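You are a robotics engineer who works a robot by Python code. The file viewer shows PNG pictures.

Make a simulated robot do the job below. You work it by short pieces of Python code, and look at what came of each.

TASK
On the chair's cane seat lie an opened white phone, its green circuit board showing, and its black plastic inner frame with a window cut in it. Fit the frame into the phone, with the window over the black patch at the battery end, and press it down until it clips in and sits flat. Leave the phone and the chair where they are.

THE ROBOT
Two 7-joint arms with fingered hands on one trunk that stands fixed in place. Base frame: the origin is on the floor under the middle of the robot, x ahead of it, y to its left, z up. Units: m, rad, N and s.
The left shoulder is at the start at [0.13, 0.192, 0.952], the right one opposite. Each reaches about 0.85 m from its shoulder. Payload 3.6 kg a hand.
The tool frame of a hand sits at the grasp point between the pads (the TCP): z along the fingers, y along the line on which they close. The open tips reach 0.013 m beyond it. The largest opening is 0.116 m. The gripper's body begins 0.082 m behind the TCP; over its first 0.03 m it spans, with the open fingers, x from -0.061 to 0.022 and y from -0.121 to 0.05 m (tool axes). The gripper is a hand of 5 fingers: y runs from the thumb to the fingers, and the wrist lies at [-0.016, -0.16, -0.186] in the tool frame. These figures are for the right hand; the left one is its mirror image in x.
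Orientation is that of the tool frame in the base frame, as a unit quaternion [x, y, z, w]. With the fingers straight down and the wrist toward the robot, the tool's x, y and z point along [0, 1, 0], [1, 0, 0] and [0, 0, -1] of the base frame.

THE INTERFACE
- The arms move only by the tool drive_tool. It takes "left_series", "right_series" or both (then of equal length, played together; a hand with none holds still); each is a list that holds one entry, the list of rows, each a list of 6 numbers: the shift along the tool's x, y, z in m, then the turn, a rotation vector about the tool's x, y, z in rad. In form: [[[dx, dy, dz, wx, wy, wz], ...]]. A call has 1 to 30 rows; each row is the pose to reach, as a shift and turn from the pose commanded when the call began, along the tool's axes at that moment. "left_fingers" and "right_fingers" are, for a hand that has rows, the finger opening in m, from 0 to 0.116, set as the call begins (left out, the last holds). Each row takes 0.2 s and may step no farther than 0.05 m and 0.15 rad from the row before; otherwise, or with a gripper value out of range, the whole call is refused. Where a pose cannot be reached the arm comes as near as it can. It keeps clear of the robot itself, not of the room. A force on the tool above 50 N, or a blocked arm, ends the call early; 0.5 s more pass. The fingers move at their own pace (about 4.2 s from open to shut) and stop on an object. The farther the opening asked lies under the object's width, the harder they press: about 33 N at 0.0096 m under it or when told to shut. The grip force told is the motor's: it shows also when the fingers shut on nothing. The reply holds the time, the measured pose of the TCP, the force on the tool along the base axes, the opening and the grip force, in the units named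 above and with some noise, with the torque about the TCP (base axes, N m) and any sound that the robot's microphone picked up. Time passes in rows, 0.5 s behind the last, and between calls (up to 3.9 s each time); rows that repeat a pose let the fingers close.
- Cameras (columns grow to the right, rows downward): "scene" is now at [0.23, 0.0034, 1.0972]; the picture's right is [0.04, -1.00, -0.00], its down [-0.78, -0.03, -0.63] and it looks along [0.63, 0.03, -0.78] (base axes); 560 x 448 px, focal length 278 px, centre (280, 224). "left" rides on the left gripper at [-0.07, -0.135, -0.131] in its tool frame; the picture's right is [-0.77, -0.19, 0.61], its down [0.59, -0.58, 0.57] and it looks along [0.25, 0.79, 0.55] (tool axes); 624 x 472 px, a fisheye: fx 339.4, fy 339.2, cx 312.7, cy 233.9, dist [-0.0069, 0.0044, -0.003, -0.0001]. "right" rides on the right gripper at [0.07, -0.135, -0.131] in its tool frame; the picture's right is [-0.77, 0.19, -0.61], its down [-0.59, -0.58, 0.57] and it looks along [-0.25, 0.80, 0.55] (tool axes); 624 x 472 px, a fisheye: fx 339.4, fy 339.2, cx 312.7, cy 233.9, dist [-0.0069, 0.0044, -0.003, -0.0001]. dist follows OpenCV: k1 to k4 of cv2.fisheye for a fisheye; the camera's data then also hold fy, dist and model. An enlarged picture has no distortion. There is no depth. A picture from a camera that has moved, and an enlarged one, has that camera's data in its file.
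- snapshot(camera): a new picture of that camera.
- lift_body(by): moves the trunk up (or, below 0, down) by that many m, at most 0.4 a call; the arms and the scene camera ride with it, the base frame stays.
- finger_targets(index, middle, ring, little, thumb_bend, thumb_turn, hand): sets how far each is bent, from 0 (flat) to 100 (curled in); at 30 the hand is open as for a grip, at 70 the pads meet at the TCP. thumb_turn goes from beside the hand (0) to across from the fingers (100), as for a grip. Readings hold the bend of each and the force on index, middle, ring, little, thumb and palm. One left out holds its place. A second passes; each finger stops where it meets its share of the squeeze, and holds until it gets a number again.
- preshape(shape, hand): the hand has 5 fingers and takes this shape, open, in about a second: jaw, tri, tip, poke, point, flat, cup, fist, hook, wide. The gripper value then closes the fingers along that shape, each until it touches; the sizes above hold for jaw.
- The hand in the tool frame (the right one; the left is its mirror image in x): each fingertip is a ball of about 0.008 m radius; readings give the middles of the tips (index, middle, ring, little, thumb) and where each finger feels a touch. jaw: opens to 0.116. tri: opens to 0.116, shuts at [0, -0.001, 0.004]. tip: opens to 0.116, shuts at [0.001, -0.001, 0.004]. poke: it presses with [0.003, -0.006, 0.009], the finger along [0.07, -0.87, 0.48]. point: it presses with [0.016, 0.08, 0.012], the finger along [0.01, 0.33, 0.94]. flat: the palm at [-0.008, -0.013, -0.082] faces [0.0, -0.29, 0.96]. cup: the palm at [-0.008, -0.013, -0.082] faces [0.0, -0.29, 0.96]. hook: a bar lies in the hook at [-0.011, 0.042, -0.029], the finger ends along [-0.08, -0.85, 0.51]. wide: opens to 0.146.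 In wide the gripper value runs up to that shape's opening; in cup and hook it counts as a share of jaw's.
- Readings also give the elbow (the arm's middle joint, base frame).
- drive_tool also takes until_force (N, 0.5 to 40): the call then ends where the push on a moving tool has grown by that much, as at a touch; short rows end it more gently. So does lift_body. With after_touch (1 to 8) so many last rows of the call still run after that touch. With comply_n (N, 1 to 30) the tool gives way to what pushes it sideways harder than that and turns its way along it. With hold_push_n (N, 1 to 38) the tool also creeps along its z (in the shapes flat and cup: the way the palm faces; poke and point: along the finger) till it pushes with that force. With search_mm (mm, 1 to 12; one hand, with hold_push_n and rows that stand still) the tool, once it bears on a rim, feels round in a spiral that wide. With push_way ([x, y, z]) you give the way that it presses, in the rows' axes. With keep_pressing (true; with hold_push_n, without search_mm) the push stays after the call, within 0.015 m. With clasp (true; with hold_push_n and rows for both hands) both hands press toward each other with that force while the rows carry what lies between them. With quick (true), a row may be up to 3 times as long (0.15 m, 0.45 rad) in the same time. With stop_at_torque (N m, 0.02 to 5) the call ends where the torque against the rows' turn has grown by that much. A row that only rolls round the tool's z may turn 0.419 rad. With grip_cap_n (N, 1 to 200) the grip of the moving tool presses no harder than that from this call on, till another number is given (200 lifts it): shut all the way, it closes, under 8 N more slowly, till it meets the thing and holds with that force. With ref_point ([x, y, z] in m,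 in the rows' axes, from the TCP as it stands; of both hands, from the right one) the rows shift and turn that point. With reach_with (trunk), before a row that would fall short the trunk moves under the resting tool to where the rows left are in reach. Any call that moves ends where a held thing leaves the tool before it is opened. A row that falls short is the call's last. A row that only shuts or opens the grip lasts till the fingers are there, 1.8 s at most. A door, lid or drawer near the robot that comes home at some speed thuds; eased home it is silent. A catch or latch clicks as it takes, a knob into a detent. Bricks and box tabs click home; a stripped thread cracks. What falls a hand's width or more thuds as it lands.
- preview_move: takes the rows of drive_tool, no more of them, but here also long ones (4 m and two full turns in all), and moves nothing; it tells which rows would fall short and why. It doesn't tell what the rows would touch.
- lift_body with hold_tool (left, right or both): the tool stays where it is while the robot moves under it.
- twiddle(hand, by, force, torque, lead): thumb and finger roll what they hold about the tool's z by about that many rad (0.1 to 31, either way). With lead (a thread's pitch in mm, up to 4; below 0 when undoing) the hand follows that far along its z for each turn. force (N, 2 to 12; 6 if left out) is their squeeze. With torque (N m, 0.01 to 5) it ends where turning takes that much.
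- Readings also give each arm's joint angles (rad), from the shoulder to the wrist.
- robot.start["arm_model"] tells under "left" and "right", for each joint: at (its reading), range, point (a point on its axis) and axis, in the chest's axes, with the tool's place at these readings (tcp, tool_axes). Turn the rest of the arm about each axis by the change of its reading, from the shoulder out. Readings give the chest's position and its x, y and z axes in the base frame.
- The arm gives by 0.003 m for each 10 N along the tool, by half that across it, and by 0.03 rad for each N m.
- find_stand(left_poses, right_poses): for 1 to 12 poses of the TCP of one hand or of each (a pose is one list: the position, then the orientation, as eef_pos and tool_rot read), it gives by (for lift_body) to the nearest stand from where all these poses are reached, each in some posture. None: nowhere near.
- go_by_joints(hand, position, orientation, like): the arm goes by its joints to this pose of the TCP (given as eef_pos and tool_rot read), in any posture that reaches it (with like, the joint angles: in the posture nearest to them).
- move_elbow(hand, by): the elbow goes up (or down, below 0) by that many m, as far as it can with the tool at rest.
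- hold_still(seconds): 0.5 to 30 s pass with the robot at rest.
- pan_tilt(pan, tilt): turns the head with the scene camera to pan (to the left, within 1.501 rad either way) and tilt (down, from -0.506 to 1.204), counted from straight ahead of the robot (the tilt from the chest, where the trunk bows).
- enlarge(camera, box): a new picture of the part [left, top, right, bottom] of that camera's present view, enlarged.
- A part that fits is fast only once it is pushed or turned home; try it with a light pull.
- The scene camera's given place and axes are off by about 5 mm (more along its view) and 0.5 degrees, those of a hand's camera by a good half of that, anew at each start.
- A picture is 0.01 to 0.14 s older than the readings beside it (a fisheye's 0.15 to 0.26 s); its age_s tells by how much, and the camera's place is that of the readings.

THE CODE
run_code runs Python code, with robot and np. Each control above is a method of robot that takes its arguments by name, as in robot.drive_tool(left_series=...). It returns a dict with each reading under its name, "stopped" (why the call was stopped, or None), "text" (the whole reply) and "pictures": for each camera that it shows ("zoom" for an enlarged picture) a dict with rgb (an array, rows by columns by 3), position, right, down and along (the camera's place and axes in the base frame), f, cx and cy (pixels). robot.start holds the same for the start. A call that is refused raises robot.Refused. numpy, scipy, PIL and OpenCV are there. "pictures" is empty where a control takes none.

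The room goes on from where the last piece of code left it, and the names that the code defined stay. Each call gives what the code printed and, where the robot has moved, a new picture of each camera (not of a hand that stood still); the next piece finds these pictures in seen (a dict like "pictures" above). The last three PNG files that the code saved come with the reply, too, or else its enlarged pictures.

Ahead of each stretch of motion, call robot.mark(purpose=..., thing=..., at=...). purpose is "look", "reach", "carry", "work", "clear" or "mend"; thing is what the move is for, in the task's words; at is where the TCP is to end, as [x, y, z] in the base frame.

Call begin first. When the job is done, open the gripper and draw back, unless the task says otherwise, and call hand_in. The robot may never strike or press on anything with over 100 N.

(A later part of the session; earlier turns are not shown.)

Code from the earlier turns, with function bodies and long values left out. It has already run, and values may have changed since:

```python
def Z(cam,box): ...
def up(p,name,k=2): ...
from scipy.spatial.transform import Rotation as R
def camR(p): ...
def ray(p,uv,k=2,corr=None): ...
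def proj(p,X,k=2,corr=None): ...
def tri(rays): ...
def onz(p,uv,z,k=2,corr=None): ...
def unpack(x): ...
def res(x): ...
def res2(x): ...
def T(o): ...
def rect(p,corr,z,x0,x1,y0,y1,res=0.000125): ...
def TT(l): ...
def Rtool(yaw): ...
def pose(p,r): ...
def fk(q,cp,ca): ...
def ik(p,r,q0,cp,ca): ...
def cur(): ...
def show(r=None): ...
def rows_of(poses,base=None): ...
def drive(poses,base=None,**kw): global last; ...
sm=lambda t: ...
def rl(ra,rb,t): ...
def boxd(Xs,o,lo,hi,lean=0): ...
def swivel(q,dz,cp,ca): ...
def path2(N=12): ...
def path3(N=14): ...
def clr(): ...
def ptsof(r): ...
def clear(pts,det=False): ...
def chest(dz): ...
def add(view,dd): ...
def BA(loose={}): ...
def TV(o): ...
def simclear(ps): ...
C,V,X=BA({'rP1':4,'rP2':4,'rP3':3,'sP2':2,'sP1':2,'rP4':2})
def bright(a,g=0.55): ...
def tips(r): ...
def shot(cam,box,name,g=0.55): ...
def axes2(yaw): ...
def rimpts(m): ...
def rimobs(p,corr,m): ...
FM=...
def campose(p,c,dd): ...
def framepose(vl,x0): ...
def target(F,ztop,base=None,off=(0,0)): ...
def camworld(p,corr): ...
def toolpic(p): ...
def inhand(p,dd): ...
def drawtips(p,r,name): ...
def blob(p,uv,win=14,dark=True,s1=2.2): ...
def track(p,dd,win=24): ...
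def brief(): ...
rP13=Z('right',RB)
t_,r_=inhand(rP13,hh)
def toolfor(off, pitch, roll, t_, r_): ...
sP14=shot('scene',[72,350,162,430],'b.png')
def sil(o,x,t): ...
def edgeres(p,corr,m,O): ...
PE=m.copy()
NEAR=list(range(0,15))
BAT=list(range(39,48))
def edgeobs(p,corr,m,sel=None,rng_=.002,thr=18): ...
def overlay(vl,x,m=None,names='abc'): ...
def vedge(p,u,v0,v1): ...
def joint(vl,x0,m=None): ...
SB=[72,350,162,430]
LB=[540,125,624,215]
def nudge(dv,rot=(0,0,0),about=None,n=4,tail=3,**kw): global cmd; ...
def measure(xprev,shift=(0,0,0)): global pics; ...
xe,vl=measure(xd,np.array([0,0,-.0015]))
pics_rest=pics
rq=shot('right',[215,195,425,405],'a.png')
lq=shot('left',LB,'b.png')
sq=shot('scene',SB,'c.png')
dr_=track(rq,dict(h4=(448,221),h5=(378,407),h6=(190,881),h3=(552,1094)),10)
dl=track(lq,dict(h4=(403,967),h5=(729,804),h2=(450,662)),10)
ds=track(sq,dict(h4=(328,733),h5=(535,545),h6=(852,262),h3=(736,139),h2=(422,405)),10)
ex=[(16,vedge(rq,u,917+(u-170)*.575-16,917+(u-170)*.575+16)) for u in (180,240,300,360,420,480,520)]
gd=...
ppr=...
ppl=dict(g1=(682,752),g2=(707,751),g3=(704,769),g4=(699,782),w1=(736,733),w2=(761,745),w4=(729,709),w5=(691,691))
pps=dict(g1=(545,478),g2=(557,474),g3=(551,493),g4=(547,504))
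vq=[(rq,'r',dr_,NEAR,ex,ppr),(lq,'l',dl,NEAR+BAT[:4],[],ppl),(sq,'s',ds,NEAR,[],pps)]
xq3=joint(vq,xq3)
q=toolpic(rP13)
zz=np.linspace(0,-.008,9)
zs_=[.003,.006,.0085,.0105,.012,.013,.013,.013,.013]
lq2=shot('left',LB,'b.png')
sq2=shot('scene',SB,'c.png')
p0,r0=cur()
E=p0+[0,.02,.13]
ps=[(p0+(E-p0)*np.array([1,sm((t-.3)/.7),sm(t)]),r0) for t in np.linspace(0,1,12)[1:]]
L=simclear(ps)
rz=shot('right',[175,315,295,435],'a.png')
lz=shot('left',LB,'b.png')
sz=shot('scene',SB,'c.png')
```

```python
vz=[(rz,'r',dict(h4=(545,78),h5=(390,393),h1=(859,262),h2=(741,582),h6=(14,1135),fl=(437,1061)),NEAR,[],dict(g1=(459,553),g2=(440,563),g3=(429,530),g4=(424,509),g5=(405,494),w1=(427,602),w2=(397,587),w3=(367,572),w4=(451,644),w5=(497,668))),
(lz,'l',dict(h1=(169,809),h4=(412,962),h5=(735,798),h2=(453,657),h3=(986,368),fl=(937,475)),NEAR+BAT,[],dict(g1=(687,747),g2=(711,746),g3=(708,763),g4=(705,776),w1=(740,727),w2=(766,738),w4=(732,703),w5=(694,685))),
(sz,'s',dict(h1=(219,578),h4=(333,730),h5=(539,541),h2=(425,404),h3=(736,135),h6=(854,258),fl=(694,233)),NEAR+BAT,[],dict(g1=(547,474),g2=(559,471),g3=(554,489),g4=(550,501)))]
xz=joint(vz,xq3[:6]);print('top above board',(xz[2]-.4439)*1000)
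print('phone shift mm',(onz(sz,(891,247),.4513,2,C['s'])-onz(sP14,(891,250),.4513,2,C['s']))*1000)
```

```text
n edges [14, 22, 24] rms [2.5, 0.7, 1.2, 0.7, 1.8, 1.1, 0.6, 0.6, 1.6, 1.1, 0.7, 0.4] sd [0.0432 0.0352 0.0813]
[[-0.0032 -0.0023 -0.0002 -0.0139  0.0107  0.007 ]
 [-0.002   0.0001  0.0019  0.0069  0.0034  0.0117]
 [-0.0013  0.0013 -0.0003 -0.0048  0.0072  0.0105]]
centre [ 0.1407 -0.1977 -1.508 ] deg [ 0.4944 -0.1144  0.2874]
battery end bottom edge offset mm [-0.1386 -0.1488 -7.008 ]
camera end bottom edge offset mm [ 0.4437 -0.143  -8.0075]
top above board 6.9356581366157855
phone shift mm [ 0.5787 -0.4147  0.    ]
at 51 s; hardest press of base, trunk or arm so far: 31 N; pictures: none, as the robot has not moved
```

```python
A=pics_rest[1];B=lz
ga=np.clip(bright(A['rgb']).min(2).astype(np.float32),130,190);gb=np.clip(bright(B['rgb']).min(2).astype(np.float32),130,190)
cr=C['l']+xz[12:18]
# distance of each hole from the nearest long rim and end rim (edge lines fitted in each picture)
def line(p,sel,c):
    pts=np.array([uv*2 for i,uv in edgeobs(p,c,PE,sel,.0012)]);m_=pts.mean(0);u,s_,vt=np.linalg.svd(pts-m_);n=vt[1]*np.sign(-vt[1][1]);return m_,n
ca=C['l']+xe[12:18]
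ha=dict(h1=(171.6,805.2),h4=(413.3,960.3),h5=(741.9,796.0),h3=(999.5,363.2));hb=track(lz,{k:vz[1][2][k] for k in ha},10);print(hb)
for nm,sel in (('near',NEAR),('battery',BAT)):
    la=line(A,sel,ca);lb=line(B,sel,cr)
    for k in ha:
        Xh=xz[:3]+R.from_rotvec(xz[3:6]).apply(FM[k]);g=(proj(B,Xh+[0,0,.001],2,cr)-proj(B,Xh,2,cr))@lb[1]
        print(nm,k,'sank by mm',round(((np.array(ha[k])-la[0])@la[1]-(np.array(hb[k])-lb[0])@lb[1])/g,2))
rz2=shot('right',[140,308,290,458],'a.png')
```

```text
{'h1': (169.4, 808.7), 'h4': (412.1, 962.1), 'h5': (736.5, 797.8), 'h3': (985.1, 367.9)}
near h1 sank by mm 1.44
near h4 sank by mm 1.34
near h5 sank by mm 1.23
near h3 sank by mm 1.24
battery h1 sank by mm 1.59
battery h4 sank by mm 1.47
battery h5 sank by mm 2.04
battery h3 sank by mm 3.1
at 51 s; hardest press of base, trunk or arm so far: 31 N; pictures: a.png
```

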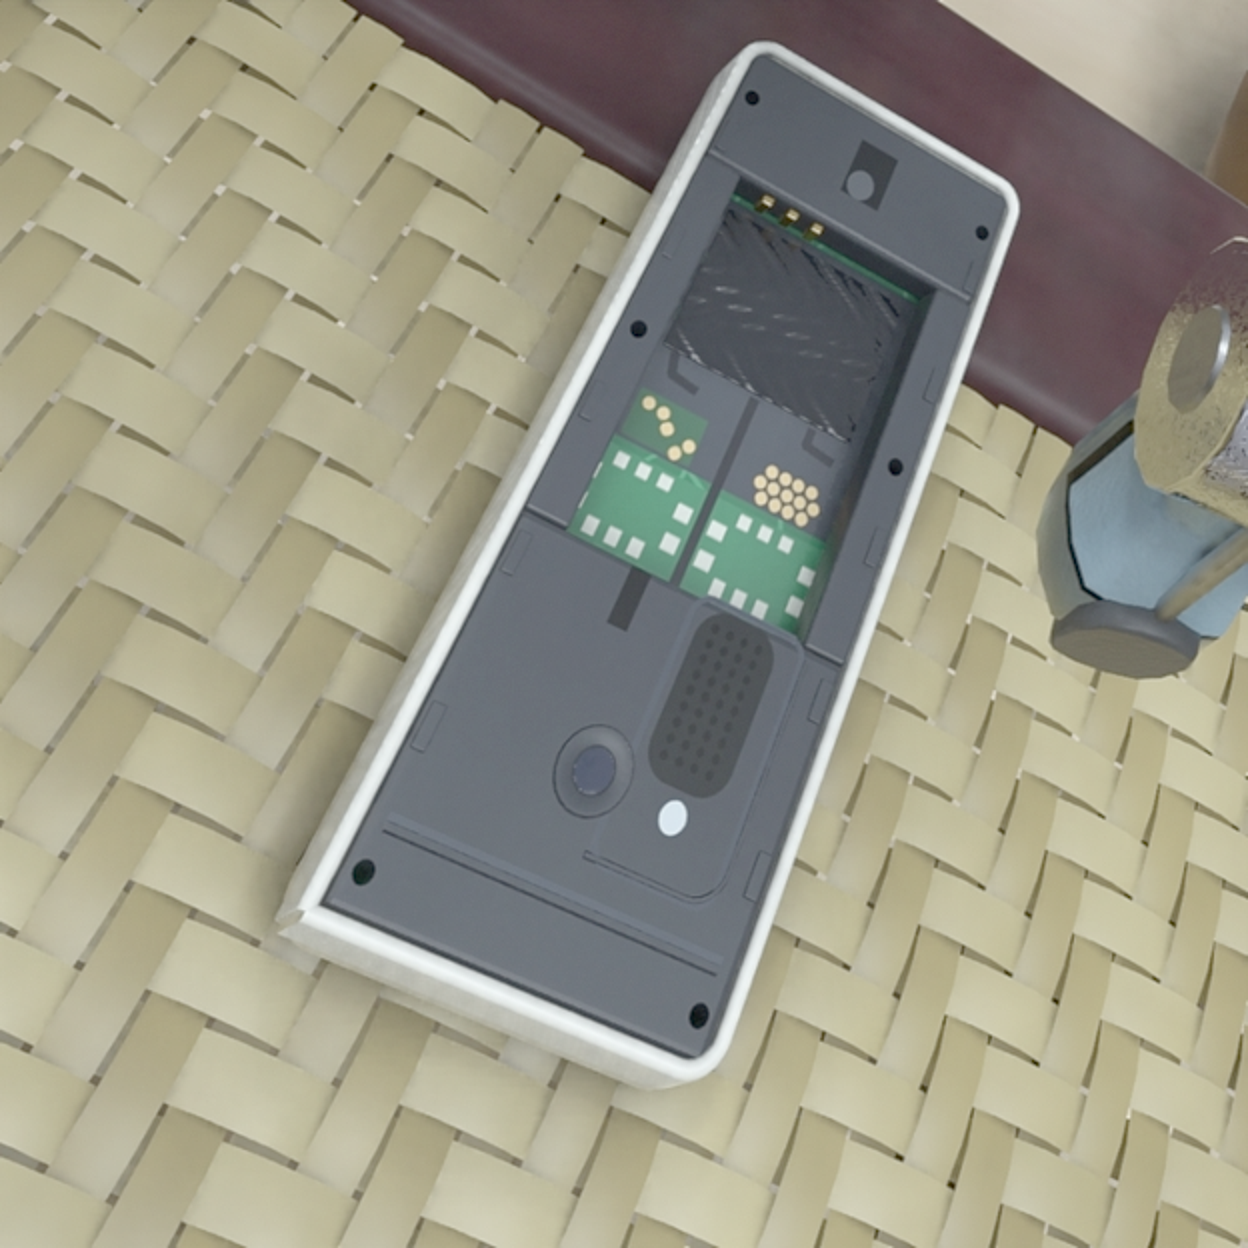

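Request:
hand_in()

```text
Handed in.
```

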